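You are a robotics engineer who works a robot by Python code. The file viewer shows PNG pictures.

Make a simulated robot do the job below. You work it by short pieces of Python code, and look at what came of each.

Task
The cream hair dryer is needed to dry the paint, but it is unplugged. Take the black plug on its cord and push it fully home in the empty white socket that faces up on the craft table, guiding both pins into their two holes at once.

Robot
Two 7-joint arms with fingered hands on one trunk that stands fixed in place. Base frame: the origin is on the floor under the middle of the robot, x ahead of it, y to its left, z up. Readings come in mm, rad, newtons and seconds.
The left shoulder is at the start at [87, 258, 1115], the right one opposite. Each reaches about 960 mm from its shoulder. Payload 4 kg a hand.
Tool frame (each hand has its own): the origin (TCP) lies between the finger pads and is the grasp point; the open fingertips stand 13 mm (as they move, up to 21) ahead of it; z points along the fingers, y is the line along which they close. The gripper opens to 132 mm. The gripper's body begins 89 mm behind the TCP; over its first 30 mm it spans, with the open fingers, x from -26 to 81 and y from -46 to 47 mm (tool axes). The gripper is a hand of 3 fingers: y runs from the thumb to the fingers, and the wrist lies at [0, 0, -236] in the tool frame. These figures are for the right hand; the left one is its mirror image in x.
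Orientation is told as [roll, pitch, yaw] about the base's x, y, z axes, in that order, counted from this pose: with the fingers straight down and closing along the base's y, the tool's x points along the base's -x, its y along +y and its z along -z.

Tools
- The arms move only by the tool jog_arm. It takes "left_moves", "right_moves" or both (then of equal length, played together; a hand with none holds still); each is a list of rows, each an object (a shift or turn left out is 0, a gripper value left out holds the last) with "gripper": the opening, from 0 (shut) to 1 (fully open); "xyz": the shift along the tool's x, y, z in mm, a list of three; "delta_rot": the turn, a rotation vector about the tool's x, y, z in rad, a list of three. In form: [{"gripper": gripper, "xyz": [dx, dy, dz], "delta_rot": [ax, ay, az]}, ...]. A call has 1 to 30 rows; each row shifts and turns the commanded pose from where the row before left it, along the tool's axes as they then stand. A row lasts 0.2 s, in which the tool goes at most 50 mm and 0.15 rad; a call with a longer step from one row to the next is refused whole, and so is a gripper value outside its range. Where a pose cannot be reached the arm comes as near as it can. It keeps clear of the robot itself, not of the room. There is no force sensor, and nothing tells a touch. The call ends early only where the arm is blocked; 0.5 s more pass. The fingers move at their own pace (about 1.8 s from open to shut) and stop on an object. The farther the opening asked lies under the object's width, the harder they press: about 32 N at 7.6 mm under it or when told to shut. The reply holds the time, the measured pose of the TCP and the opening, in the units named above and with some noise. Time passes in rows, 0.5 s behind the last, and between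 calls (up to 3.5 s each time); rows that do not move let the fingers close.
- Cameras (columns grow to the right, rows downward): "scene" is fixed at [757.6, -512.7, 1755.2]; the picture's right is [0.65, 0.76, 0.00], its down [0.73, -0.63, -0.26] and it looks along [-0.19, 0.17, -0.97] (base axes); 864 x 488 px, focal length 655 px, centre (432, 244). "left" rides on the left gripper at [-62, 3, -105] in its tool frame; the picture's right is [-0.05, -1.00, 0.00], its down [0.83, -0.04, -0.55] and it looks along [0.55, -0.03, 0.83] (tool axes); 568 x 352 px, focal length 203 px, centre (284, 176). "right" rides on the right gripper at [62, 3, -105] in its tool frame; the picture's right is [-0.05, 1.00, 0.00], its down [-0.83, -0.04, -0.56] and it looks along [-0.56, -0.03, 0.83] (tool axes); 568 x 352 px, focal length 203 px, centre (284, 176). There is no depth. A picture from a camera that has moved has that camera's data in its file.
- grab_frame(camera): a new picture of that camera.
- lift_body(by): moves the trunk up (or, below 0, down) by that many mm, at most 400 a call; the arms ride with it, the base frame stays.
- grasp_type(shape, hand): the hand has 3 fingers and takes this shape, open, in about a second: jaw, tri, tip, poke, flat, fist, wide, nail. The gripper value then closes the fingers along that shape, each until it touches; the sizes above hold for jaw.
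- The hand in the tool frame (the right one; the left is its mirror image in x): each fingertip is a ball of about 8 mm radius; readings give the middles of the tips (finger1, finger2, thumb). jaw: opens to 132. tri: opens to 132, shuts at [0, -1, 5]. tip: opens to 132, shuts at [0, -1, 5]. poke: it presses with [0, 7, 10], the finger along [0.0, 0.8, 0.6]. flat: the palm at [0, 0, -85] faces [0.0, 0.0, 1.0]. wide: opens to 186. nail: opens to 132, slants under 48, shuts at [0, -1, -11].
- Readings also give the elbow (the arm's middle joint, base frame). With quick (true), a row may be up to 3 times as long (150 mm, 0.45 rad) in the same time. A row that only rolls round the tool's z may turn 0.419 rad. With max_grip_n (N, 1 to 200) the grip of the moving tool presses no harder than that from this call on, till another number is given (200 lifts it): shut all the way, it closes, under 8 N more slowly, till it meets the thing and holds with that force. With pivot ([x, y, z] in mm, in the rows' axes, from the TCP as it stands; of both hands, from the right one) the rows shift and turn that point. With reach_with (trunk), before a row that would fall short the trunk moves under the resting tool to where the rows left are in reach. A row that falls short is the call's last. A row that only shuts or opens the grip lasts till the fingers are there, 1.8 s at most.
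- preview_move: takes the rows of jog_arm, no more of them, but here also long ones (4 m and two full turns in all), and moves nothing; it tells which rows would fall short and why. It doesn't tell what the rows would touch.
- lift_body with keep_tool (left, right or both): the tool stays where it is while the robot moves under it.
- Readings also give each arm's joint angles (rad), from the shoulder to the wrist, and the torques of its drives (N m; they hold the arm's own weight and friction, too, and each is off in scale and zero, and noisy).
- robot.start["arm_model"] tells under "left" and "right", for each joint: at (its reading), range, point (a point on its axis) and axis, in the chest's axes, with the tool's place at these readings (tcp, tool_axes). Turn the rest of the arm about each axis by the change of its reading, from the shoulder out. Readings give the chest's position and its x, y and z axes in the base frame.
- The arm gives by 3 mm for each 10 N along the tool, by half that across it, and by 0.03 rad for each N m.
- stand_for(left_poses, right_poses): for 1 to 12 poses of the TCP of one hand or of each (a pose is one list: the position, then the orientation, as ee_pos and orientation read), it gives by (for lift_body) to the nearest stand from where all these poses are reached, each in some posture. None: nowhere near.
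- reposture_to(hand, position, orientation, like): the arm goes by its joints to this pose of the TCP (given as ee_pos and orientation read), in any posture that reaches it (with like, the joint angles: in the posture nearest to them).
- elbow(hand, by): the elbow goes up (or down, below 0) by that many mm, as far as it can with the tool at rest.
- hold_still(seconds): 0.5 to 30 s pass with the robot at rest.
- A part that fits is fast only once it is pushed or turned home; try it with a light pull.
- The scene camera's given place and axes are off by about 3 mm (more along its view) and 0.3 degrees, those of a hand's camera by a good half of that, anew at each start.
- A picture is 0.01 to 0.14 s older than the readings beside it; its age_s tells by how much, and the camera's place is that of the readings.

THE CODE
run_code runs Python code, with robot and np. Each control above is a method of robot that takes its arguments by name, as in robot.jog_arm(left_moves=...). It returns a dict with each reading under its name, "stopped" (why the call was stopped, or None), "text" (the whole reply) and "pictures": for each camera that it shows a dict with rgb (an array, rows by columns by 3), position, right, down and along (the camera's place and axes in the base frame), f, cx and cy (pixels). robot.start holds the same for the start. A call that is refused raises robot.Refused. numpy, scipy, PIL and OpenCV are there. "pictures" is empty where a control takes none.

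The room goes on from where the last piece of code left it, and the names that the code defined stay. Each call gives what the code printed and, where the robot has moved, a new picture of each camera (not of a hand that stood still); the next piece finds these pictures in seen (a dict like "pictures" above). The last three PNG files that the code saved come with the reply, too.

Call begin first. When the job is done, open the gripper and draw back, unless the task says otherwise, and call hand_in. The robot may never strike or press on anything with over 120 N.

Request:
begin()

```text
The code runs in /workdir/runs/start0.
time_s: 0.0
left_ee_pos: [621.6, -15.0, 1043.3]
left_orientation: [0.003, 0.001, 0.0]
left_width: 131.7
left_shape: jaw
left_fingertips: [[-12.6, 73.3, 4.6], [11.7, 73.8, 4.7], [0.1, -75.1, 4.1]]
left_joint angles: [1.796, 0.157, -1.121, 1.457, 1.499, -2.014, 2.852]
left_joint torques: [20.48, 0.08, 8.69, 1.69, -1.28, -0.15, -0.11]
left_elbow: [427.4, 280.8, 1122.9]
right_ee_pos: [391.7, -573.0, 1027.3]
right_orientation: [0.0, 0.002, 0.002]
right_width: 131.9
right_shape: jaw
right_fingertips: [[12.2, 74.0, 5.1], [-12.4, 73.3, 5.4], [0.3, -75.6, 3.6]]
right_joint angles: [-0.997, 1.368, 1.682, 1.754, -1.559, 2.016, 1.548]
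right_joint torques: [4.55, 6.34, 8.76, -0.54, 0.74, 0.08, 0.23]
right_elbow: [50.1, -597.7, 1105.3]
trunk travel left (down, up): [-158.0, 304.0]
chest position: [52.3, -4.3, 1123.6]
chest axes: [[0.9713, 0.0007, -0.2381], [-0.0002, 1.0, 0.0023], [0.2381, -0.0022, 0.9712]]
at 0 s; pictures: scene, right, left
```

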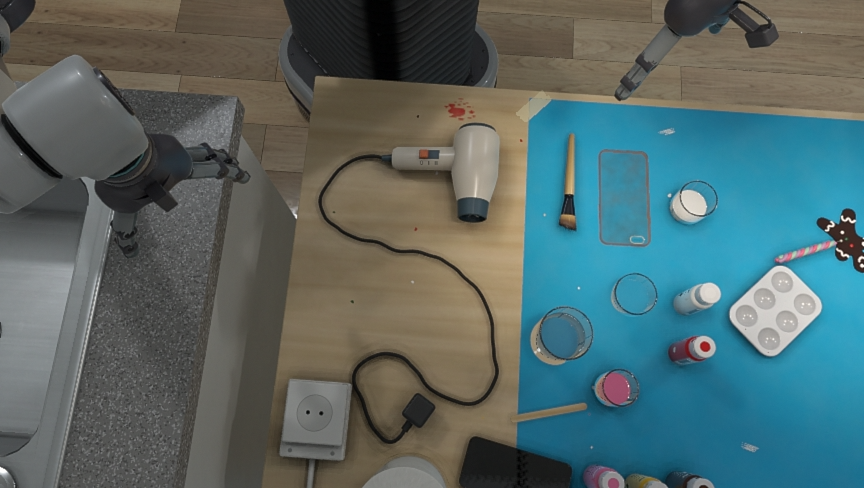

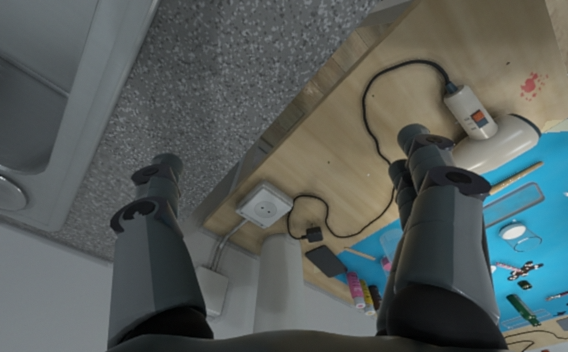

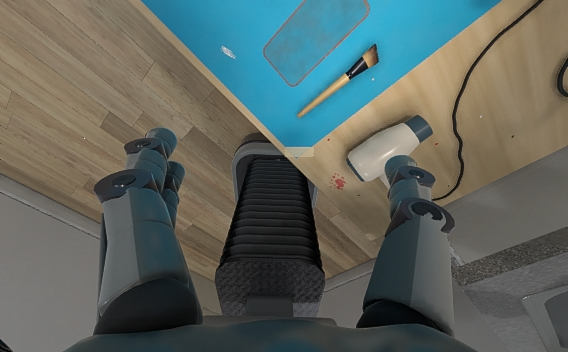

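```python
import numpy as np
from PIL import Image
s=robot.start
for k,v in s.items():
    if k not in('pictures',): print(k, v if k!='text' else '')
for c,p in s['pictures'].items():
    print(c,{k:(v if k!='rgb' else v.shape) for k,v in p.items()})
def crop(p,box,scale,name):
    im=Image.fromarray(p['rgb']).crop(box)
    im=im.resize((im.width*scale,im.height*scale),Image.BICUBIC); im.save(name)
crop(s['pictures']['scene'],(260,330,480,488),5,'a.png')
crop(s['pictures']['right'],(200,160,380,300),6,'b.png')
```

```text
stopped None
text 
time_s 0.0
left_ee_pos [621.6, -15.0, 1043.3]
left_orientation [0.003, 0.001, 0.0]
left_width 131.7
left_shape jaw
left_fingertips [[-12.6, 73.3, 4.6], [11.7, 73.8, 4.7], [0.1, -75.1, 4.1]]
left_joint angles [1.796, 0.157, -1.121, 1.457, 1.499, -2.014, 2.852]
left_joint torques [20.48, 0.08, 8.69, 1.69, -1.28, -0.15, -0.11]
left_elbow [427.4, 280.8, 1122.9]
right_ee_pos [391.7, -573.0, 1027.3]
right_orientation [0.0, 0.002, 0.002]
right_width 131.9
right_shape jaw
right_fingertips [[12.2, 74.0, 5.1], [-12.4, 73.3, 5.4], [0.3, -75.6, 3.6]]
right_joint angles [-0.997, 1.368, 1.682, 1.754, -1.559, 2.016, 1.548]
right_joint torques [4.55, 6.34, 8.76, -0.54, 0.74, 0.08, 0.23]
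right_elbow [50.1, -597.7, 1105.3]
trunk travel left (down, up) [-158.0, 304.0]
chest position [52.3, -4.3, 1123.6]
chest axes [[0.9713, 0.0007, -0.2381], [-0.0002, 1.0, 0.0023], [0.2381, -0.0022, 0.9712]]
arm_model {'left': {'at': [1.79507, 0.15673, -1.1198, 1.45648, 1.50011, -2.01359, 2.85152], 'range': [[-1.15192, 2.96706], [-0.40143, 2.56563], [-2.56563, 2.56563], [0.03491, 2.51327], [-2.86234, 2.86234], [-2.00713, 2.00713], [-3.00197, 3.00197]], 'point': [[35.2, 187.2, -0.3], [35.2, 260.8, -0.5], [133.2, 276.7, 22.3], [363.2, 285.8, 89.8], [410.7, 190.8, 152.5], [508.5, -9.4, 289.3], [521.7, -9.6, 235.9]], 'axis': [[-0.0006, -1.0, 0.0023], [-0.2266, 0.0023, 0.974], [-0.9621, -0.156, -0.2235], [0.27, -0.4327, -0.8602], [-0.1469, 0.8644, -0.4809], [-0.9302, -0.2861, -0.2301], [-0.2411, 0.0033, 0.9705]], 'slides': [False, False, False, False, False, False, False], 'tcp': [565.4, -10.2, 59.9], 'tool_axes': [[-0.9705, -0.0001, -0.2411], [0.0007, 1.0, -0.0032], [0.2411, -0.0033, -0.9705]]}, 'right': {'at': [-0.99728, 1.36781, 1.68302, 1.75336, -1.5591, 2.01533, 1.54793], 'range': [[-1.15192, 2.96706], [-0.40143, 2.56563], [-2.56563, 2.56563], [0.03491, 2.51327], [-2.86234, 2.86234], [-2.00713, 2.00713], [-3.00197, 3.00197]], 'point': [[35.0, -182.0, 0.5], [34.9, -255.6, 0.7], [17.6, -355.4, -10.3], [1.1, -594.6, -16.3], [92.2, -628.3, 59.6], [289.2, -567.7, 220.6], [302.5, -568.0, 167.2]], 'axis': [[-0.0006, -1.0, 0.0023], [-0.5462, 0.0022, 0.8376], [-0.1695, -0.9796, -0.1079], [-0.6347, 0.0247, 0.7724], [0.7722, -0.0182, 0.6351], [0.0223, 0.9997, 0.0016], [0.2412, -0.0038, -0.9705]], 'slides': [False, False, False, False, False, False, False], 'tcp': [346.2, -568.7, -8.8], 'tool_axes': [[-0.9705, -0.0009, -0.2412], [0.0001, 1.0, -0.0039], [0.2412, -0.0038, -0.9705]]}}
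scene {'position': array([ 757.6, -512.7, 1755.2]), 'right': array([0.6514, 0.7588, 0.    ]), 'down': array([ 0.7334, -0.6296, -0.2564]), 'along': array([-0.1946,  0.167 , -0.9666]), 'f': 655.2, 'cx': 432.0, 'cy': 244.0, 'age_s': 0.038, 'rgb': (488, 864, 3)}
right {'position': array([ 332. , -568.4, 1132.1]), 'right': array([5.170e-02, 9.987e-01, 7.000e-04]), 'down': array([ 0.8305, -0.0432,  0.5554]), 'along': array([ 0.5547, -0.0282, -0.8316]), 'f': 202.8, 'cx': 284.0, 'cy': 176.0, 'age_s': 0.036, 'rgb': (352, 568, 3)}
left {'position': array([ 682.7,  -12.8, 1148.1]), 'right': array([ 0.0523, -0.9986, -0.0022]), 'down': array([-0.8299, -0.0447,  0.5562]), 'along': array([-0.5555, -0.0273, -0.831 ]), 'f': 202.8, 'cx': 284.0, 'cy': 176.0, 'age_s': 0.054, 'rgb': (352, 568, 3)}
at 0 s; pictures: a.png, b.png
```

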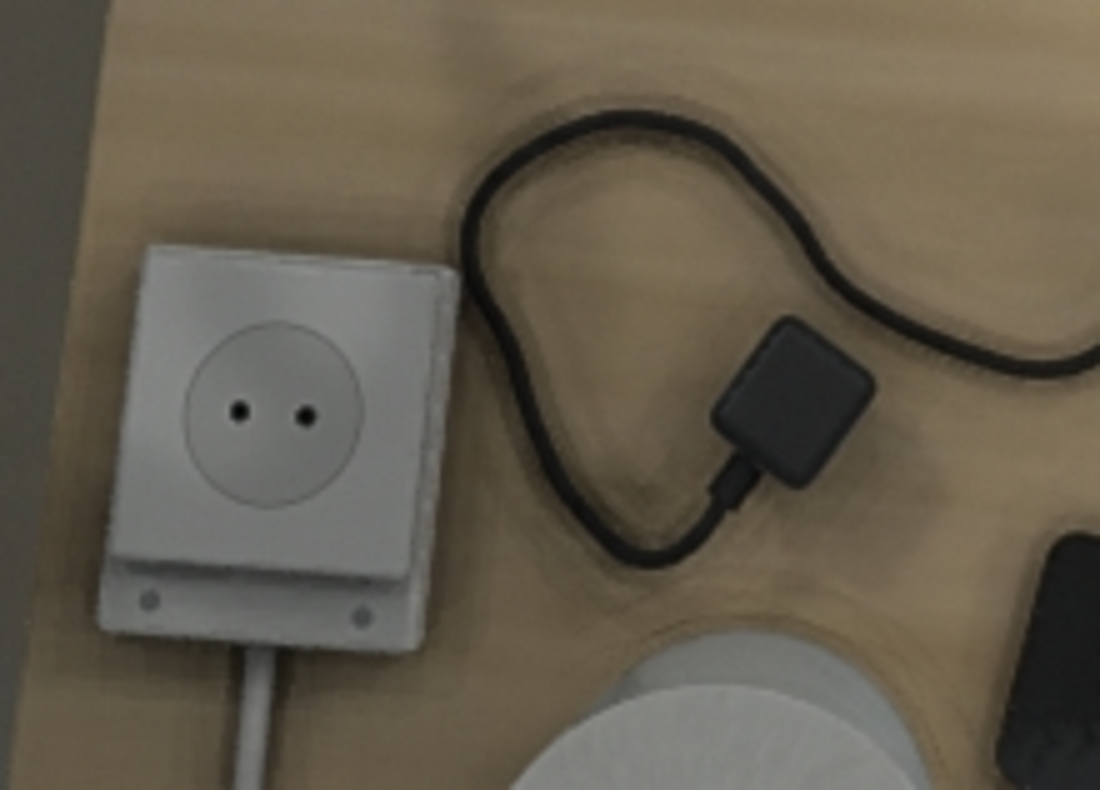

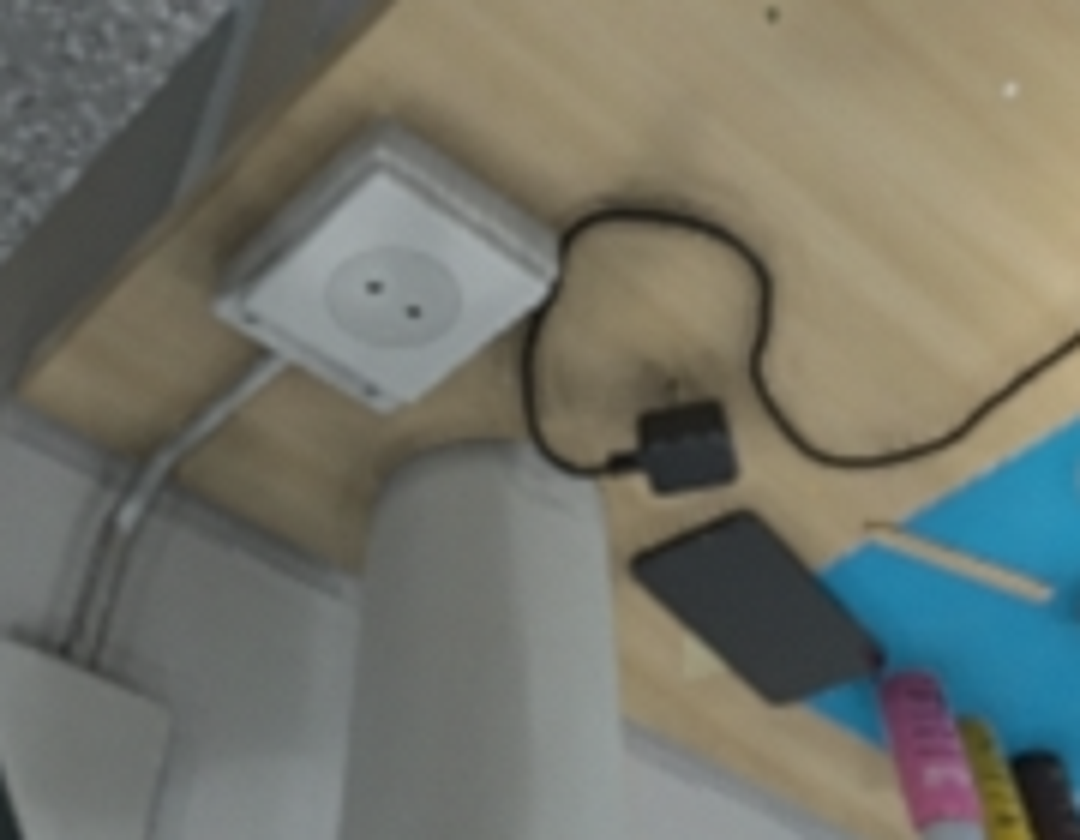

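```python
from scipy.spatial.transform import Rotation as Rot
def ray(p,u,v):
    d=p['along']+p['right']*(u-p['cx'])/p['f']+p['down']*(v-p['cy'])/p['f']
    return np.array(p['position'],float), d/np.linalg.norm(d)
def tri(*obs):
    A=np.zeros((3,3));b=np.zeros(3);R=[]
    for p,u,v in obs:
        o,d=ray(p,u,v);M=np.eye(3)-np.outer(d,d);A+=M;b+=M@o;R.append((M,o))
    x=np.linalg.solve(A,b)
    return x.round(1),[round(float(np.linalg.norm(M@(x-o))),1) for M,o in R]
def onz(p,u,v,z):
    o,d=ray(p,u,v);return o+d*(z-o[2])/d[2]
def proj(p,X):
    X=np.array(X,float)-p['position'];z=X@p['along']
    return np.stack([p['cx']+p['f']*(X@p['right'])/z,p['cy']+p['f']*(X@p['down'])/z],-1)
S=s['pictures']['scene'];R0=s['pictures']['right'];L0=s['pictures']['left']
a=lambda x,y:(S,260+x/5,330+y/5)
b=lambda x,y:(R0,200+x/6,160+y/6)
print('hole1',tri(a(239,411),b(374,288)))
print('hole2',tri(a(306,415),b(413,312)))
print('plug top',tri(a(795,402),b(692,465)))
print('screw',tri(a(149,600),b(250,318)),tri(a(362,617),b(371,390)))
print('dot',tri((S,352,301),b(772,14)),tri((S,412.5,282),b(1010,90)))
print('stick',tri((S,586,406),b(1050,597)))
Image.fromarray(S['rgb']).resize((1728,976),Image.BICUBIC).save('a.png')
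Image.fromarray(R0['rgb']).resize((568*3,352*3),Image.BICUBIC).save('b.png')
```

```text
hole1 (array([ 637.6, -636.5,  798.2]), [4.5, 4.5])
hole2 (array([ 650.6, -623.1,  798. ]), [4.3, 4.3])
plug top (array([ 737.4, -516.1,  802.6]), [3.9, 3.9])
screw (array([ 660.9, -688.9,  786.9]), [4.7, 4.7]) (array([ 703.2, -646.2,  787.1]), [4.6, 4.6])
dot (array([ 546.7, -490. ,  767.6]), [3.3, 3.3]) (array([ 583.7, -401.3,  766.3]), [2.8, 2.8])
stick (array([ 890.9, -327.5,  766.2]), [3.2, 3.2])
at 0 s; pictures: a.png, b.png
```

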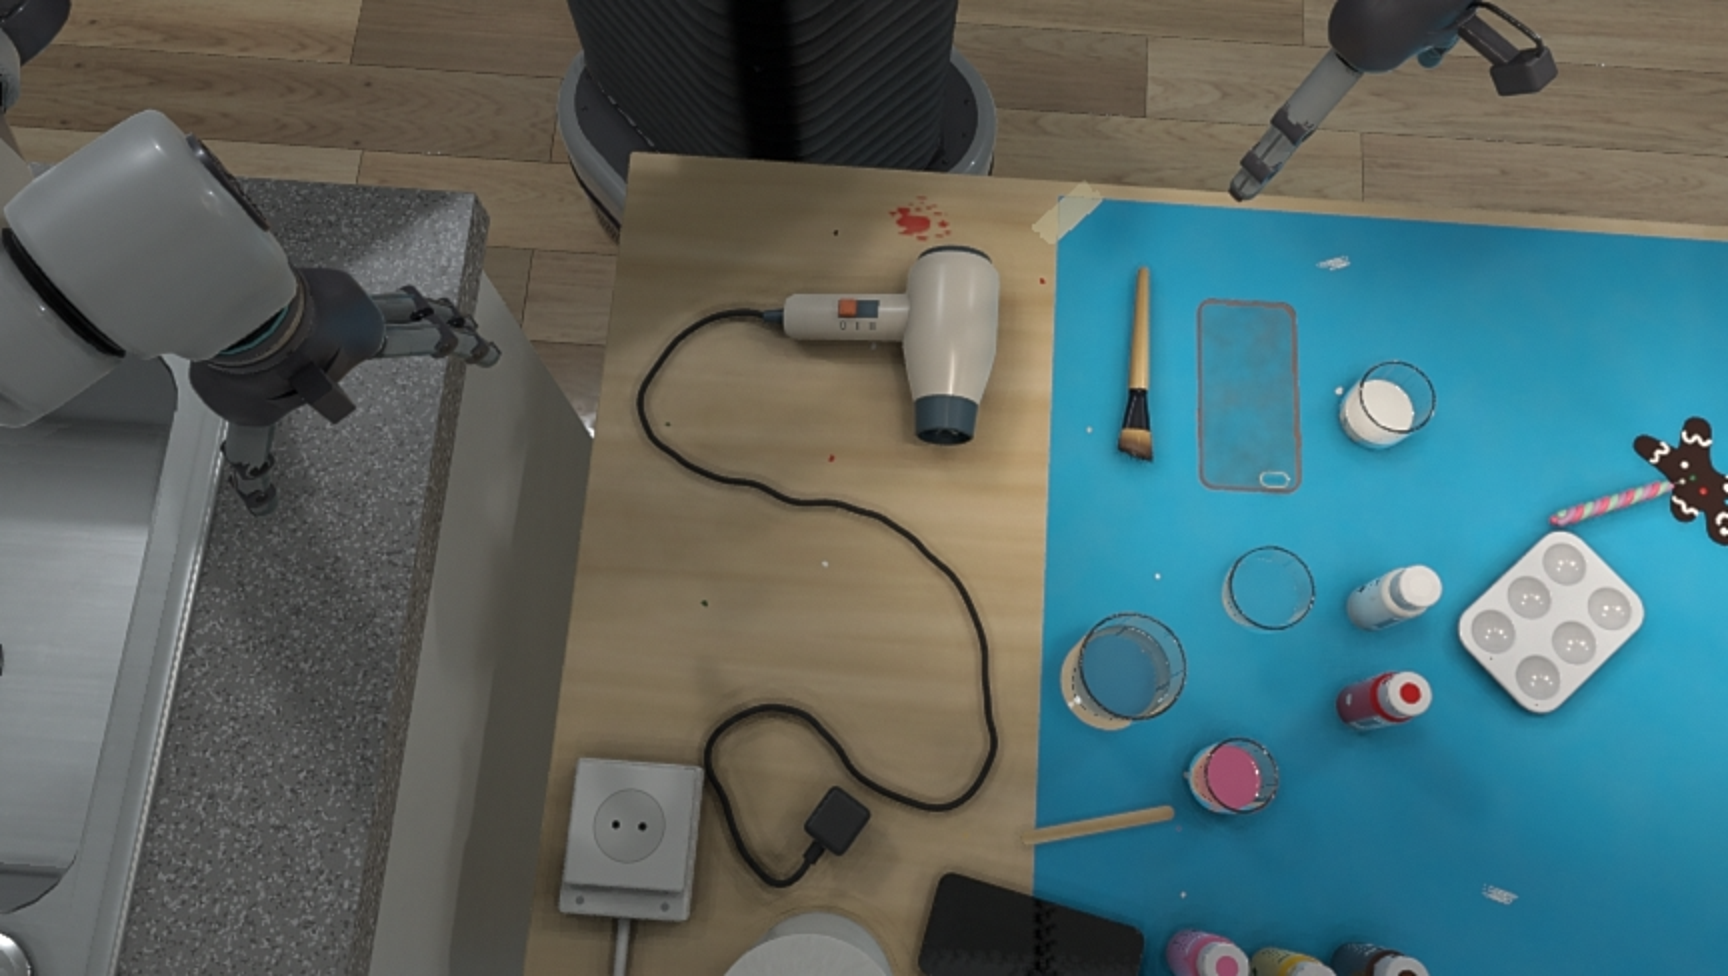

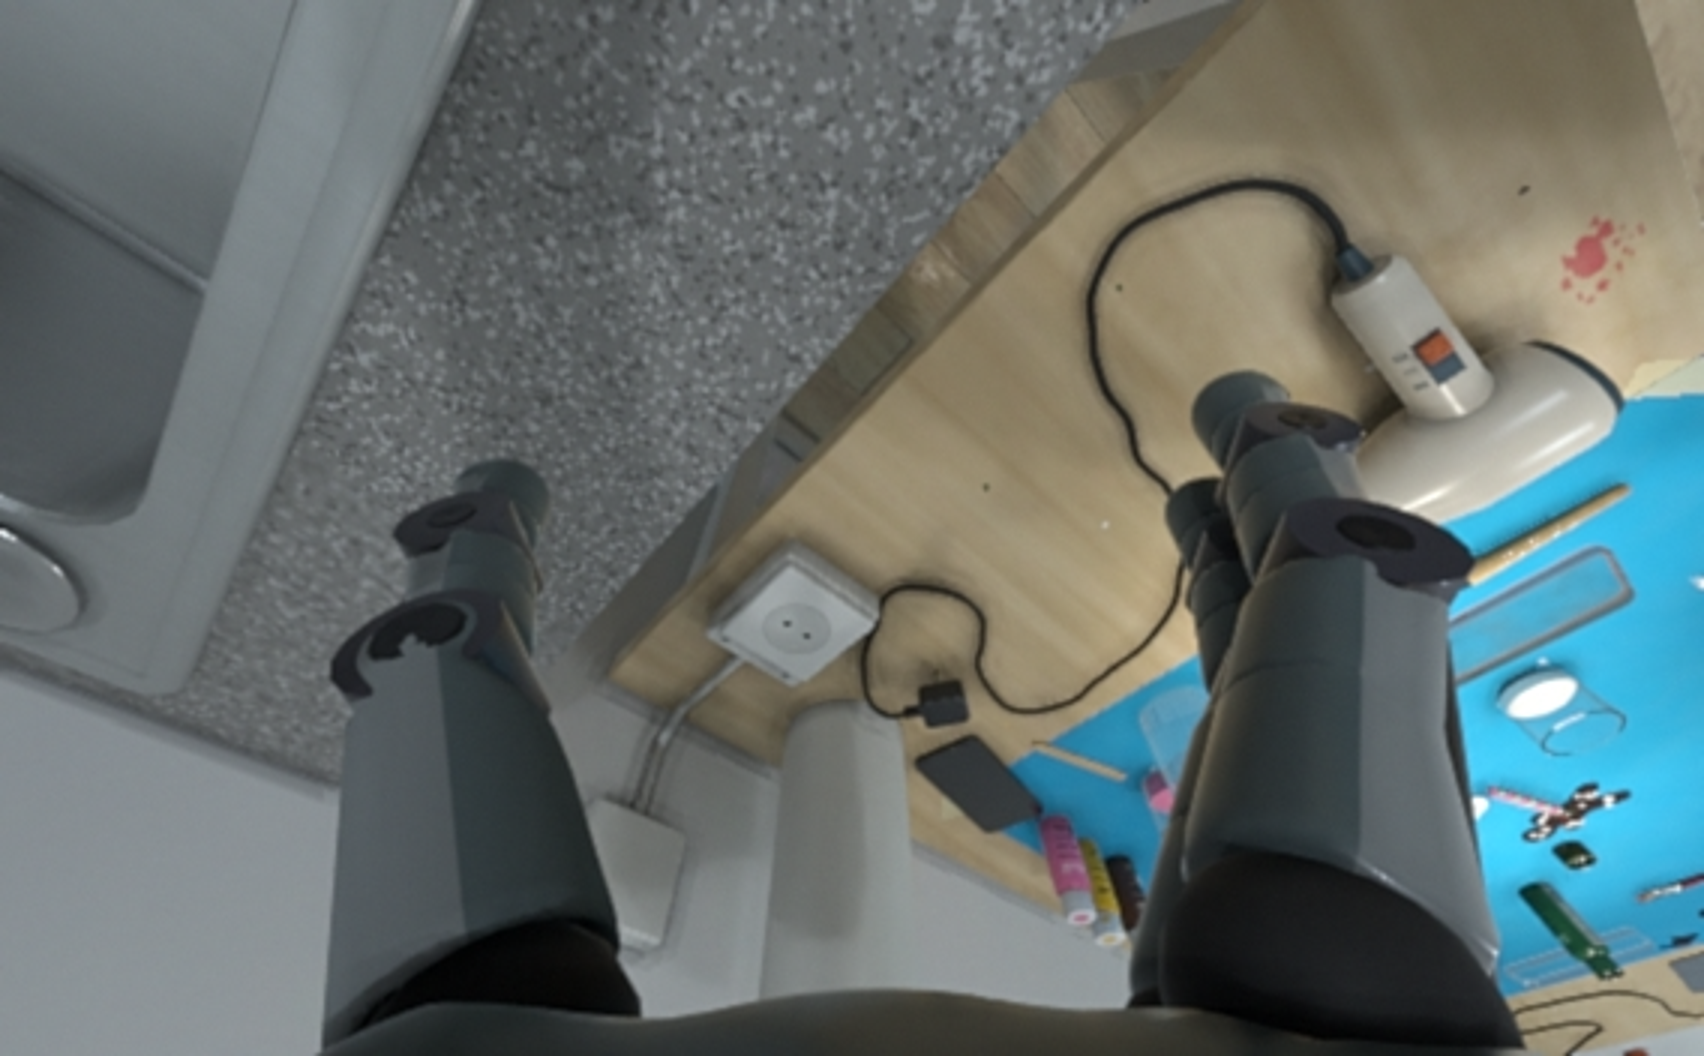

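```python
A=lambda x,y:(S,x/2,y/2)
B=lambda x,y:(R0,x/3,y/3)
np.set_printoptions(suppress=True,precision=2,linewidth=150)
zt=763
for n,pt in dict(rollbase_top=(825,913),rollbase_l=(770,935),rollbase_r=(885,945),tabcorner=(632,153),tabedge=(525,970),tabedge2=(552,760),phone=(945,875),glass=(1115,680),dryer=(945,320)).items():
    print(n,onz(*A(*pt),zt))
for n,pt in dict(rollbase_l=(792,715),rollbase_r=(900,730),rollbase_m=(835,701),tabcorner=(610,678),tabback=(778,772),tabback2=(912,845)).items():
    print(n,onz(*B(*pt),zt))
for z in(880,900,920):
    print(z,'counter edge scene',onz(*A(475,195),z),onz(*A(355,970),z),' right',onz(*B(1140,5),z),onz(*B(570,640),z))
for z in(960,1000,1040):
    print(z,'rolltop',onz(*A(728,972),z),onz(*A(808,933),z),onz(*A(888,972),z))
for pt in [(790,313),(880,388),(800,492),(708,418),(725,505)]:
    print(onz(*a(*pt),802))
for pt in [(148,248),(438,268),(408,578),(112,556)]:
    print(onz(*a(*pt),798))
```

```text
rollbase_top [ 780.17 -569.2   763.  ]
rollbase_l [ 765.93 -608.9   763.  ]
rollbase_r [ 824.88 -550.67  763.  ]
tabcorner [ 209.86 -299.5   763.  ]
tabedge [ 670.29 -756.69  763.  ]
tabedge2 [ 565.48 -653.14  763.  ]
phone [ 816.87 -486.08  763.  ]
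glass [ 794.78 -295.23  763.  ]
dryer [ 493.69 -199.63  763.  ]
rollbase_l [ 781.46 -646.56  763.  ]
rollbase_r [ 807.97 -547.72  763.  ]
rollbase_m [ 764.5  -605.87  763.  ]
tabcorner [ 724.44 -800.02  763.  ]
tabback [ 866.3  -669.62  763.  ]
tabback2 [1007.72 -535.87  763.  ]
880 counter edge scene [ 226.32 -433.27  880.  ] [ 610.87 -809.13  880.  ]  right [ 306.04 -475.61  880.  ] [ 568.19 -740.82  880.  ]
900 counter edge scene [ 238.47 -435.09  900.  ] [ 614.23 -802.35  900.  ]  right [ 308.1  -482.97  900.  ] [ 549.45 -727.14  900.  ]
920 counter edge scene [ 250.61 -436.9   920.  ] [ 617.58 -795.58  920.  ]  right [ 310.16 -490.33  920.  ] [ 530.71 -713.46  920.  ]
960 rolltop [ 764.1  -620.82  960.  ] [ 777.69 -572.5   960.  ] [ 823.7 -551.4  960. ]
1000 rolltop [ 763.77 -615.38 1000.  ] [ 776.68 -569.49 1000.  ] [ 820.37 -549.45 1000.  ]
1040 rolltop [ 763.45 -609.94 1040.  ] [ 775.67 -566.48 1040.  ] [ 817.05 -547.5  1040.  ]
[ 718.36 -505.27  802.  ]
[ 750.67 -499.36  802.  ]
[ 757.49 -534.81  802.  ]
[ 725.32 -541.47  802.  ]
[ 746.49 -553.    802.  ]
[ 584.51 -633.06  798.  ]
[ 643.02 -573.52  798.  ]
[ 703.75 -633.02  798.  ]
[ 645.17 -692.21  798.  ]
at 0 s; pictures: none, as the robot has not moved
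```

```python
import pickle
RZ0=np.diag([-1.,1,-1])
def Rof(o): return Rot.from_euler('xyz',o).as_matrix()@RZ0
def Oof(R): return Rot.from_matrix(R@RZ0).as_euler('xyz')
def Ryaw(deg): return Rof([0,0,np.radians(deg)])
last=dict(s)
def upd(r):
    global last
    last=dict(last); last.update(r); return r
def pose(h='right',r=None):
    r=r or last
    return np.array(r[h+'_ee_pos'],float),Rof(r[h+'_orientation'])
cmd={h:pose(h) for h in('left','right')}
def rows_to(P0,Ra,P1,Rb,step=30,rstep=0.12,grip=None):
    rv=Rot.from_matrix(Ra.T@Rb).as_rotvec()
    n=int(max(1,np.ceil(np.linalg.norm(P1-P0)/step),np.ceil(np.linalg.norm(rv)/rstep)))
    rows=[];R=Ra.copy()
    for i in range(n):
        row={'xyz':[float(x) for x in R.T@((P1-P0)/n)],'delta_rot':[float(x) for x in rv/n]}
        if grip is not None: row['gripper']=grip
        rows.append(row);R=R@Rot.from_rotvec(rv/n).as_matrix()
    return rows
def show(r,h='right'):
    print('t',r.get('time_s'),'stop',r.get('stopped'),'pos',r[h+'_ee_pos'],'ori',np.degrees(r[h+'_orientation']),'w',r[h+'_width'],'q',r[h+'_joint angles'],'tq',r[h+'_joint torques'],'elbow',r[h+'_elbow'])
def go(P,R=None,h='right',step=30,rstep=0.12,grip=None,preview=False,frm='meas',quiet=False,**kw):
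    P0,Ra=pose(h) if frm=='meas' else cmd[h]
    R=Ra if R is None else R
    P=np.array(P,float)
    rows=rows_to(P0,Ra,P,R,step,rstep,grip)
    if preview:
        r=robot.preview_move(**{h+'_moves':rows});print(r['text']);return r
    r=upd(robot.jog_arm(**{h+'_moves':rows},**kw));cmd[h]=(P,R)
    if not quiet: show(r,h)
    return r
views=[]
def snap(cam='right'):
    r=robot.grab_frame(camera=cam);p=dict(r['pictures'][cam]);p['r']={k:v for k,v in r.items() if k not in('pictures',)};p['cam']=cam
    views.append(p);return p
go([600,-500,980],Ryaw(-45),preview=True)
print(robot.stand_for(right_poses=[[738,-520,795,0,0,np.radians(-79.5)],[644,-632,815,0,0,np.radians(-44.5)],[644,-632,900,0,0,np.radians(-44.5)]])['text'])
```

```text
every row is in reach
right fingertips at the last pose, as now bent (base frame): [[643.0, -439.0, 977.0], [660.0, -456.0, 977.0], [546.0, -552.0, 978.0]]
by: -100.0
at 0 s; pictures: scene
```

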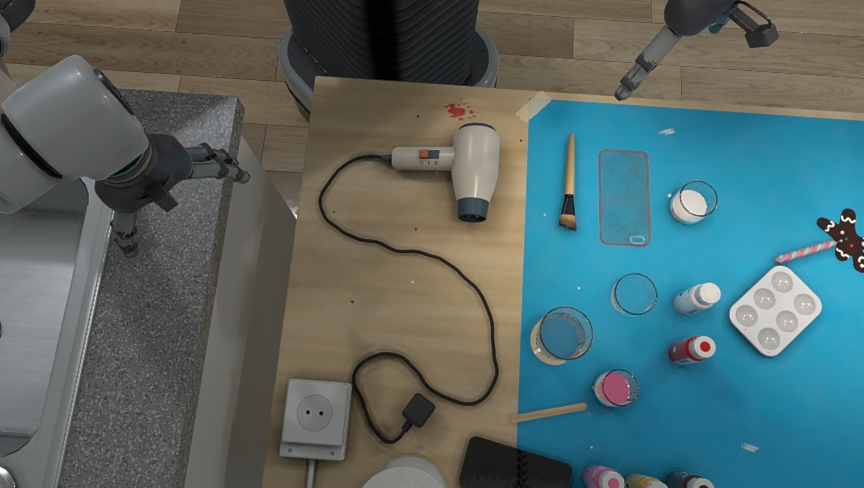

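```python
r=go([590,-480,1027],Ryaw(-45))
print(r['text'])
```

```text
t 2.1 stop None pos [591.2, -480.6, 1029.0] ori [  0.29   0.   -45.44] w 131.9 q [-0.756, 1.965, 1.18, 1.333, -1.396, 1.758, 2.494] tq [11.88, 7.86, 8.61, -1.84, 0.63, 0.08, 0.13] elbow [223.5, -559.5, 1193.0]
time_s: 2.1
left_ee_pos: [621.0, -14.3, 1044.9]
left_orientation: [0.003, 0.001, 0.0]
left_width: 131.7
left_shape: jaw
left_fingertips: [[-12.6, 73.3, 4.6], [11.1, 73.9, 5.1], [0.1, -75.1, 4.1]]
left_joint angles: [1.794, 0.157, -1.121, 1.459, 1.499, -2.014, 2.854]
left_joint torques: [19.22, 0.21, 8.3, 1.7, -1.38, -0.1, -0.08]
left_elbow: [427.1, 282.2, 1127.2]
right_ee_pos: [591.2, -480.6, 1029.0]
right_orientation: [0.005, 0.0, -0.793]
right_width: 131.9
right_shape: jaw
right_fingertips: [[12.2, 74.0, 5.1], [-12.4, 73.3, 5.4], [0.3, -75.6, 3.6]]
right_joint angles: [-0.756, 1.965, 1.18, 1.333, -1.396, 1.758, 2.494]
right_joint torques: [11.88, 7.86, 8.61, -1.84, 0.63, 0.08, 0.13]
right_elbow: [223.5, -559.5, 1193.0]
right joints allow a turn about the tool's z of: [0.524, -5.411]
trunk travel left (down, up): [-158.0, 304.0]
chest position: [54.8, -2.7, 1124.8]
chest axes: [[0.9712, 0.0004, -0.2384], [0.0001, 1.0, 0.0019], [0.2384, -0.0019, 0.9712]]
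at 2 s; pictures: scene, right
```

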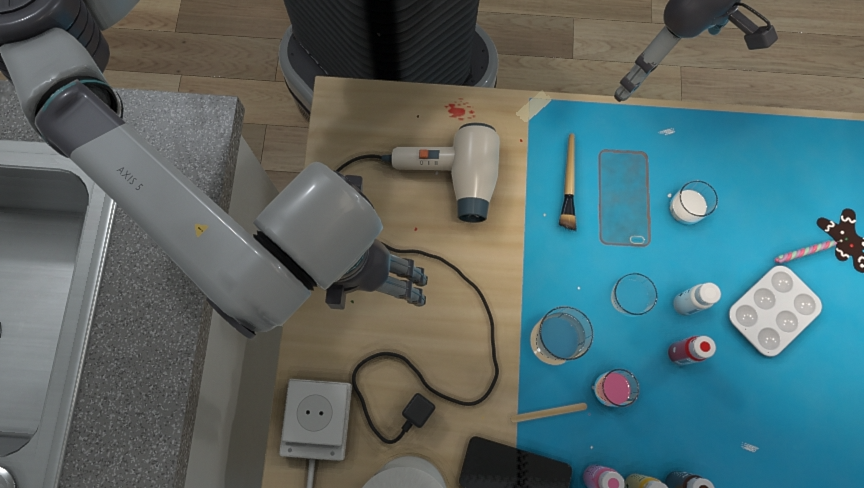

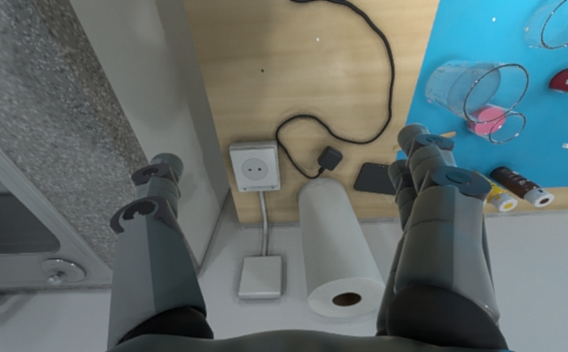

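```python
p=snap();print(p['position'],list(p['r'].keys()))
for z in (980,1000,1020): print(z,onz(p,346,299,z),onz(p,308,301,z),onz(p,384,296,z))
r=upd(robot.lift_body(by=-100));show(r);show(r,'left');print(r['chest position'],r['chest axes'])
go([738,-520,795],Ryaw(-79.5),preview=True)
p=snap()
```

```text
[ 550.3 -432.9 1133. ] ['stopped', 'text', 'taken']
980 [ 840.66 -615.05  980.  ] [ 801.24 -657.75  980.  ] [ 876.73 -571.44  980.  ]
1000 [ 802.71 -591.24 1000.  ] [ 768.43 -628.35 1000.  ] [ 834.06 -553.33 1000.  ]
1020 [ 764.75 -567.43 1020.  ] [ 735.63 -598.96 1020.  ] [ 791.39 -535.22 1020.  ]
t 3.9 stop None pos [588.7, -480.1, 930.7] ori [  0.    -0.17 -45.26] w 131.9 q [0.143, 2.066, 0.318, 1.515, -1.1, 1.6, 2.461] tq [11.18, 14.77, 8.51, -4.44, 0.9, 0.03, 0.12] elbow [213.3, -553.8, 1143.6]
t 3.9 stop None pos [618.7, -14.0, 947.7] ori [-0.23  0.   -0.06] w 131.7 q [2.04, 0.229, -1.122, 1.646, 1.663, -2.019, 3.021] tq [18.76, 0.55, 9.06, 0.52, -1.38, 0.04, -0.06] elbow [479.7, 308.5, 1023.5]
[109.0, -2.4, 1003.0] [[0.9135, 0.0006, -0.4068], [0.0, 1.0, 0.0016], [0.4068, -0.0015, 0.9135]]
every row is in reach
right fingertips at the last pose, as now bent (base frame): [[809.0, -493.0, 788.0], [814.0, -517.0, 788.0], [665.0, -533.0, 789.0]]
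at 4 s; pictures: scene, right, left
```

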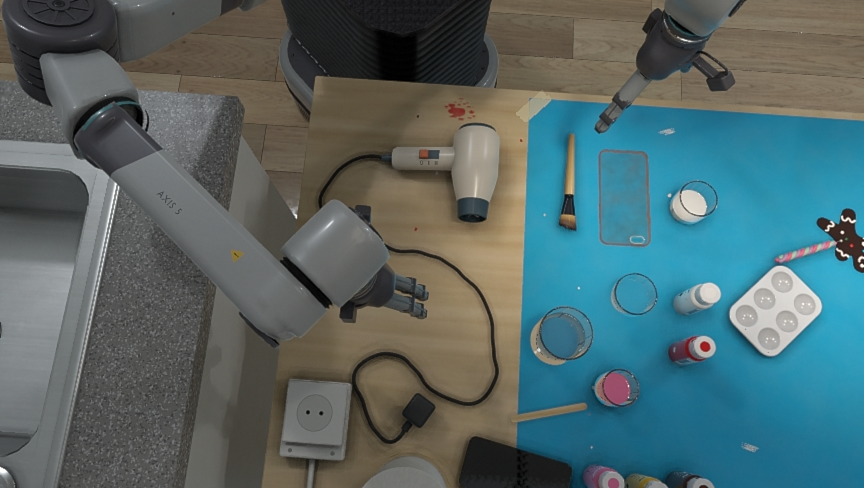

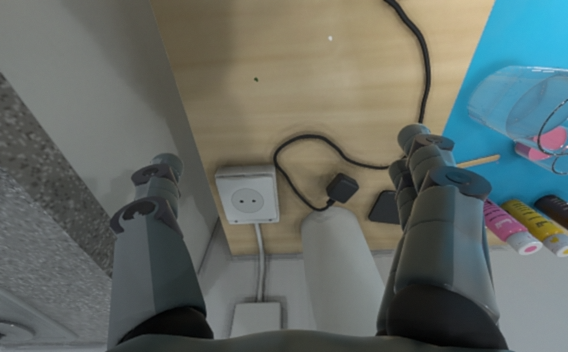

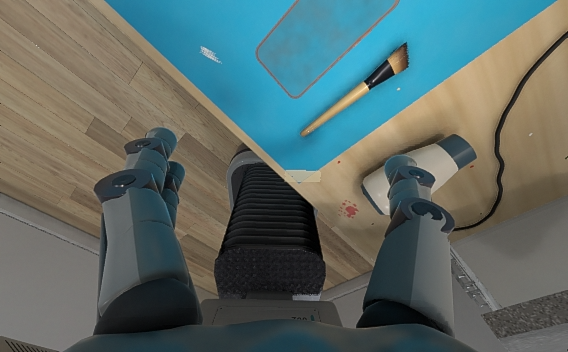

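```python
def snap(cam='right'):
    r=robot.grab_frame(camera=cam);p=dict(r['pictures'][cam]);p['r']={k:v for k,v in last.items() if k not in('pictures',)};p['cam']=cam
    views.append(p);return p
def Rtilt(yaw,tilt,side=0):  # tilt>0: fingers lean away from the camera side
    return Ryaw(yaw)@Rot.from_rotvec([0,-np.radians(tilt),0]).as_matrix()@Rot.from_rotvec([np.radians(side),0,0]).as_matrix()
print(Rtilt(0,20)[:,2])
def zoom(p,X,half=50,scale=8):
    u,v=proj(p,X);u=int(u);v=int(v)
    im=Image.fromarray(p['rgb']).crop((u-half,v-half,u+half,v+half)).resize((2*half*scale,)*2,Image.BICUBIC)
    return im,(u-half,v-half)
def mosaic(ims,name,cols=None):
    cols=cols or len(ims);w=max(i.width for i in ims);h=max(i.height for i in ims)
    M=Image.new('RGB',(w*cols,h*((len(ims)+cols-1)//cols)))
    for k,i in enumerate(ims): M.paste(i,((k%cols)*w,(k//cols)*h))
    M.save(name)
go([620,-540,870],Ryaw(-45));upd(robot.hold_still(seconds=0.5));p1=snap()
go([620,-490,830],Ryaw(-10));upd(robot.hold_still(seconds=0.5));p2=snap()
PL=np.array([738,-520,790.]);SO=np.array([644,-630,798.])
mosaic([zoom(p1,PL,40)[0],zoom(p1,SO,40)[0],zoom(p2,PL,40)[0],zoom(p2,SO,40)[0]],'a.png',2)
```

```text
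[ 0.34  0.   -0.94]
t 5.7 stop None pos [619.1, -539.7, 868.2] ori [  0.29   0.46 -44.86] w 131.9 q [-0.021, 2.053, 0.293, 1.356, -1.1, 1.489, 2.293] tq [12.52, 15.27, 8.06, -4.42, 0.67, 0.15, 0.23] elbow [237.9, -553.3, 1124.4]
t 7.9 stop None pos [621.3, -488.8, 829.1] ori [-0.23  0.06 -9.97] w 131.9 q [-0.094, 2.054, 0.346, 1.491, -1.138, 1.401, 1.834] tq [13.56, 13.41, 8.74, -3.72, 0.63, 0.01, 0.24] elbow [247.9, -554.6, 1116.4]
at 8 s; pictures: scene, right, left, a.png
```

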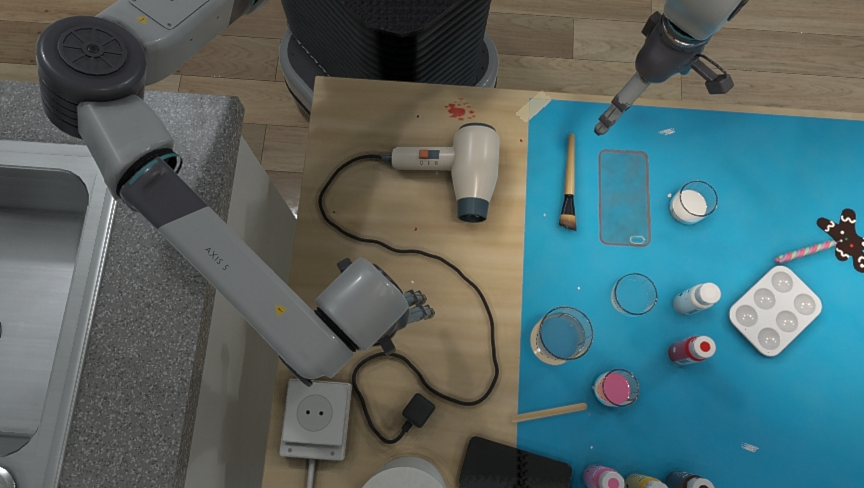

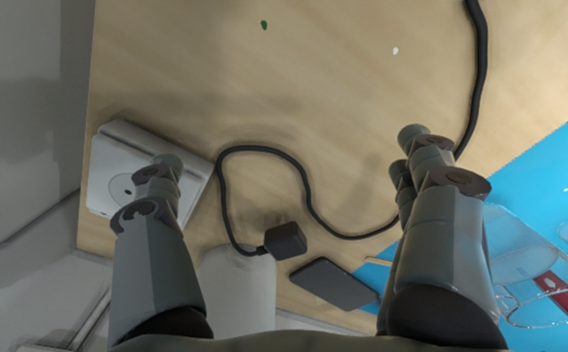

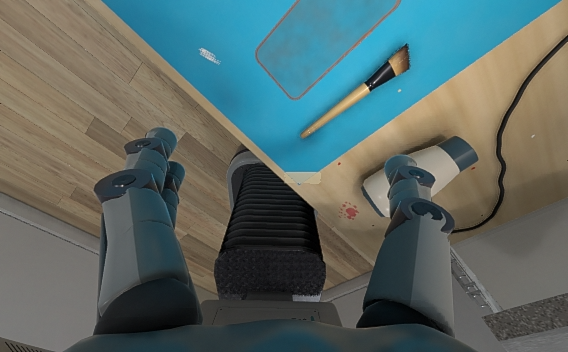

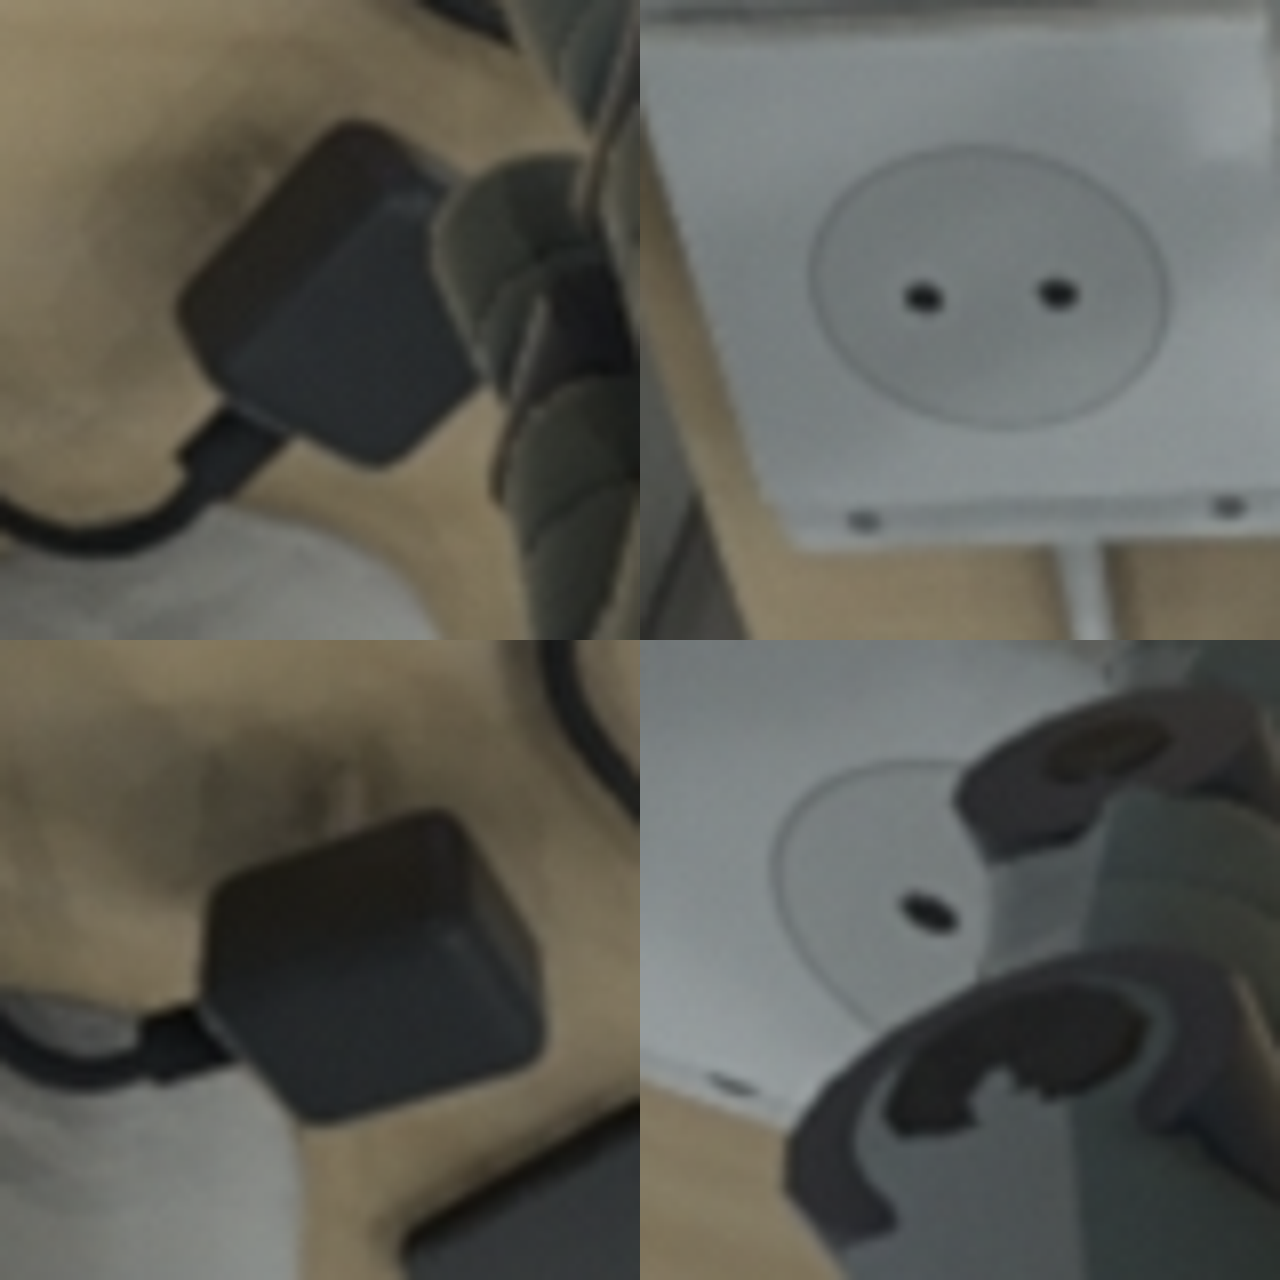

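```python
r=go([670,-495,835],Rtilt(0,42),preview=True)
```

```text
every row is in reach
right fingertips at the last pose, as now bent (base frame): [[665.0, -422.0, 824.0], [682.0, -422.0, 840.0], [673.0, -571.0, 833.0]]
at 8 s; pictures: scene
```

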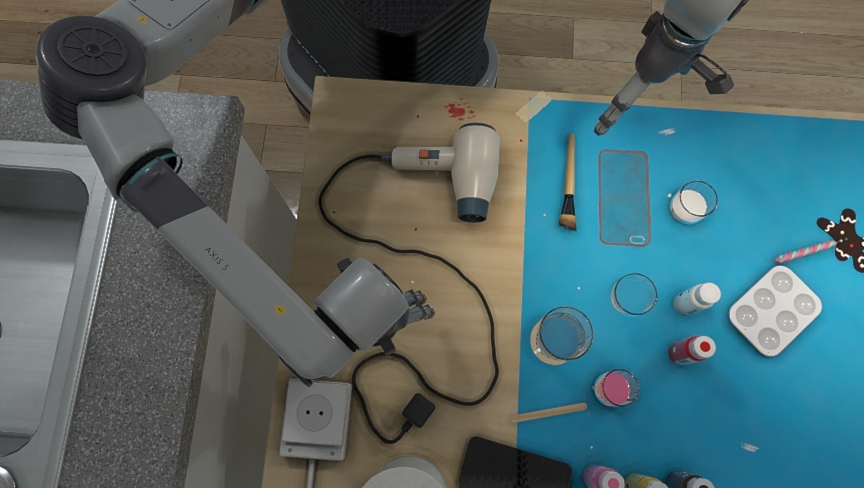

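```python
go([670,-495,835],Rtilt(0,42));upd(robot.hold_still(seconds=0.5));p3=snap()
def gam(im,g=0.6): return Image.fromarray((255*(np.asarray(im)/255.)**g).astype(np.uint8))
mosaic([gam(zoom(p3,PL,35,12)[0])],'a.png')
```

```text
t 11.3 stop stopped in row 7 (right hand): the arm was blocked; the commanded pose is now the measured one pos [665.0, -496.4, 853.7] ori [ -1.26 -35.87   0.06] w 131.9 q [0.305, 1.51, 0.328, 1.796, -1.74, 1.189, 1.803] tq [8.31, 17.18, 9.85, -0.32, 0.73, -0.43, 0.21] elbow [168.6, -596.2, 975.4]
at 12 s; pictures: scene, right, a.png
```

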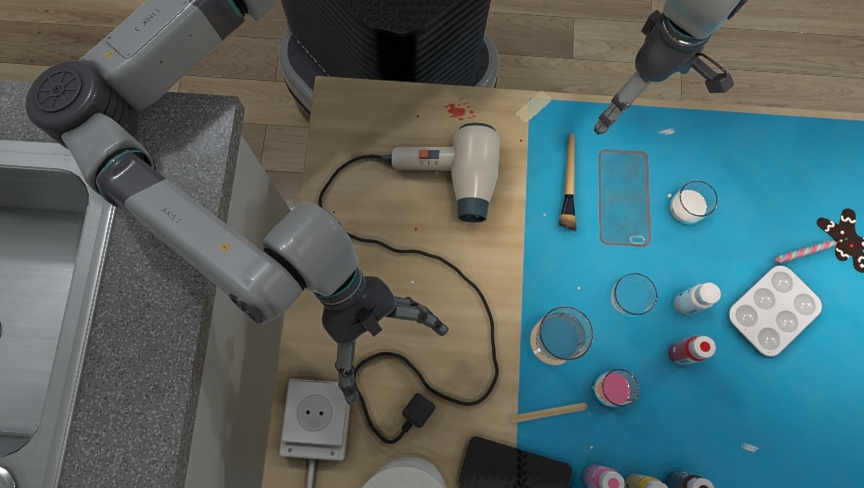

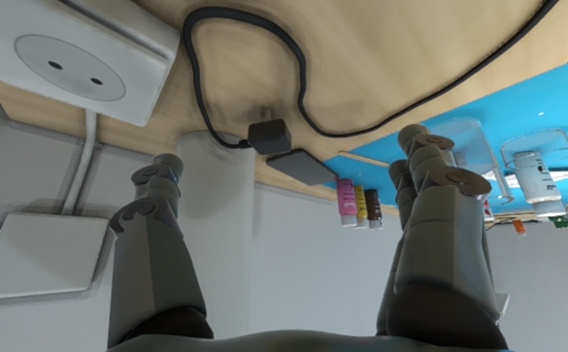

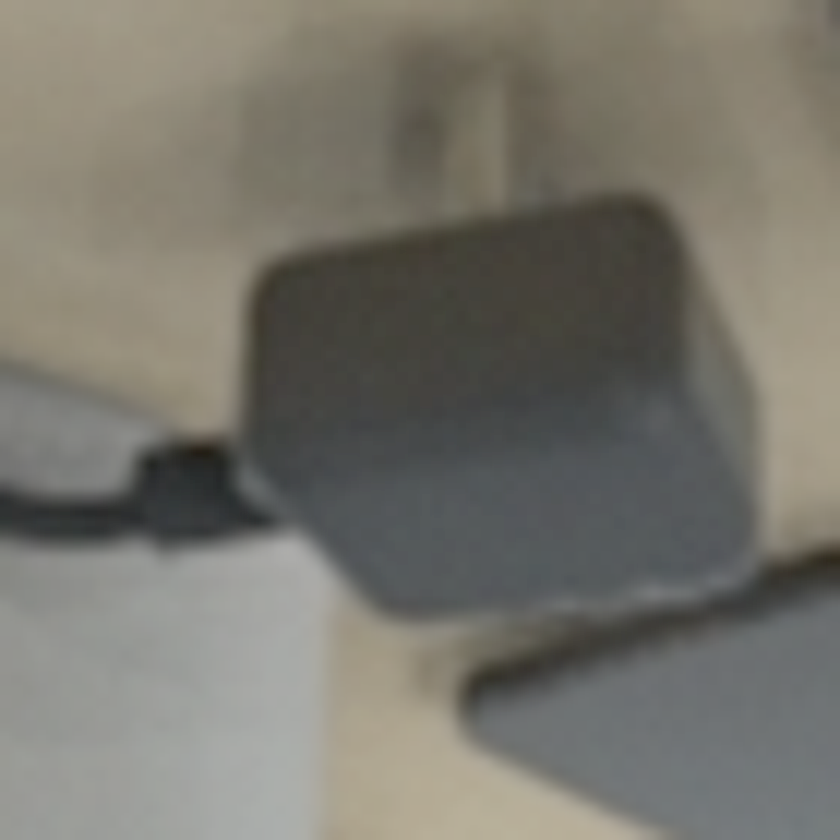

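```python
print(last['text'])
r=go([630,-500,890],Ryaw(-20),step=20,rstep=0.08);upd(robot.hold_still(seconds=0.5));p4=snap()
print(r['text'])
```

```text
time_s: 11.9
left_ee_pos: [620.1, -15.1, 944.8]
left_orientation: [-0.002, 0.001, -0.001]
left_width: 131.7
left_shape: jaw
left_fingertips: [[-12.6, 73.3, 4.6], [11.7, 73.8, 4.4], [0.1, -75.1, 4.1]]
left_joint angles: [2.035, 0.229, -1.126, 1.646, 1.66, -2.018, 3.018]
left_joint torques: [18.81, 1.3, 9.25, 1.39, -1.31, -0.01, -0.11]
left_elbow: [477.1, 309.3, 1018.6]
right_ee_pos: [665.5, -496.9, 854.2]
right_orientation: [-0.022, -0.626, -0.001]
right_width: 131.9
right_shape: jaw
right_fingertips: [[12.2, 74.0, 5.1], [-12.4, 73.3, 5.4], [0.3, -75.6, 3.6]]
right_joint angles: [0.305, 1.515, 0.326, 1.794, -1.737, 1.185, 1.803]
right_joint torques: [8.37, 17.46, 9.82, -0.45, 0.74, -0.55, 0.16]
right_elbow: [168.8, -598.9, 976.4]
trunk travel left (down, up): [-58.0, 403.0]
chest position: [110.4, -0.4, 1003.4]
chest axes: [[0.9138, 0.0008, -0.4061], [0.0, 1.0, 0.002], [0.4061, -0.0018, 0.9138]]
t 14.0 stop None pos [627.4, -500.2, 889.5] ori [  0.     0.06 -20.05] w 131.9 q [-0.049, 2.112, 0.353, 1.389, -1.068, 1.499, 1.943] tq [13.05, 13.94, 8.67, -4.73, 0.8, 0.1, 0.19] elbow [252.1, -543.0, 1139.8]
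time_s: 14.0
left_ee_pos: [621.7, -14.9, 943.8]
left_orientation: [-0.002, 0.001, -0.001]
left_width: 131.7
left_shape: jaw
left_fingertips: [[-12.6, 73.3, 4.6], [11.7, 73.8, 4.4], [0.1, -75.1, 4.1]]
left_joint angles: [2.035, 0.229, -1.126, 1.646, 1.658, -2.018, 3.018]
left_joint torques: [18.77, 1.17, 8.95, 0.62, -1.18, -0.09, -0.07]
left_elbow: [475.7, 307.4, 1019.4]
right_ee_pos: [627.4, -500.2, 889.5]
right_orientation: [0.0, 0.001, -0.35]
right_width: 131.9
right_shape: jaw
right_fingertips: [[12.2, 74.0, 5.1], [-12.4, 73.3, 5.4], [0.3, -75.6, 3.6]]
right_joint angles: [-0.049, 2.112, 0.353, 1.389, -1.068, 1.499, 1.943]
right_joint torques: [13.05, 13.94, 8.67, -4.73, 0.8, 0.1, 0.19]
right_elbow: [252.1, -543.0, 1139.8]
right joints allow a turn about the tool's z of: [1.222, -4.887]
trunk travel left (down, up): [-58.0, 403.0]
chest position: [112.0, -1.7, 1003.4]
chest axes: [[0.9135, 0.0007, -0.4068], [0.0, 1.0, 0.0018], [0.4068, -0.0017, 0.9135]]
at 15 s; pictures: scene, right
```

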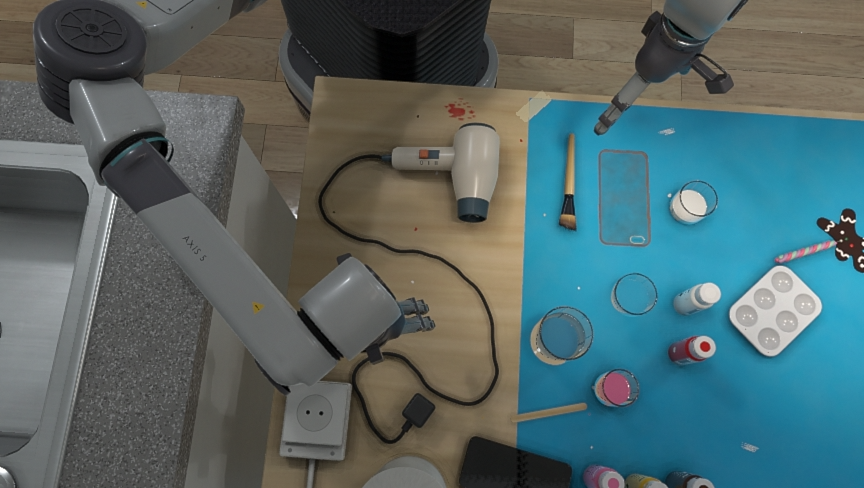

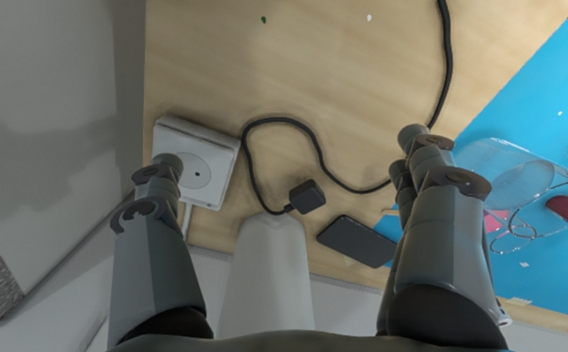

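```python
def visit(P,yaw,**kw):
    r=go(P,Ryaw(yaw),step=25,rstep=0.1,**kw)
    if r['stopped']: raise RuntimeError(r['stopped'])
    upd(robot.hold_still(seconds=0.5));return snap()
V=[]
for P,y in [((615,-615,860),15),((620,-615,850),-15),((640,-625,850),-45),((600,-585,835),-45),((625,-595,850),-75),((620,-590,930),-60)]:
    V.append(visit(P,y))
mosaic([Image.fromarray(p['rgb']) for p in V],'a.png',3)
```

```text
t 16.9 stop None pos [616.9, -615.9, 859.6] ori [ 0.11 -0.06 15.07] w 131.9 q [-0.089, 1.995, 0.328, 1.176, -1.148, 1.52, 1.079] tq [12.83, 17.27, 8.2, -3.67, 0.88, 0.14, 0.22] elbow [238.8, -566.7, 1104.3]
t 19.1 stop None pos [617.7, -614.4, 850.6] ori [ -0.06  -0.4  -15.13] w 131.9 q [-0.07, 2.007, 0.281, 1.194, -1.127, 1.487, 1.607] tq [11.24, 17.5, 8.58, -4.41, 0.84, 0.21, 0.17] elbow [239.6, -561.7, 1107.5]
t 21.2 stop None pos [640.9, -626.1, 850.7] ori [ -0.23   0.29 -44.98] w 131.9 q [-0.195, 2.089, 0.293, 1.059, -1.018, 1.466, 2.051] tq [13.7, 15.47, 7.71, -5.06, 0.8, 0.19, 0.14] elbow [265.8, -553.0, 1114.7]
t 22.7 stop None pos [599.8, -584.8, 833.4] ori [  0.06  -0.06 -44.92] w 131.9 q [0.049, 1.969, 0.188, 1.351, -1.164, 1.454, 2.225] tq [11.47, 17.16, 8.8, -3.75, 0.75, 0.21, 0.15] elbow [219.6, -568.9, 1105.9]
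t 24.7 stop None pos [624.5, -595.1, 851.3] ori [ -0.11   0.17 -75.23] w 131.9 q [-0.075, 2.066, 0.222, 1.222, -1.054, 1.442, 2.677] tq [13.14, 15.99, 8.43, -4.57, 0.76, 0.06, 0.16] elbow [244.3, -552.5, 1122.8]
t 26.4 stop None pos [616.7, -589.7, 927.3] ori [  0.06  -0.06 -59.93] w 131.9 q [0.026, 2.105, 0.248, 1.182, -1.045, 1.585, 2.405] tq [11.54, 16.45, 8.02, -4.9, 0.9, 0.12, 0.15] elbow [237.6, -548.7, 1144.4]
at 27 s; pictures: scene, right, a.png
```

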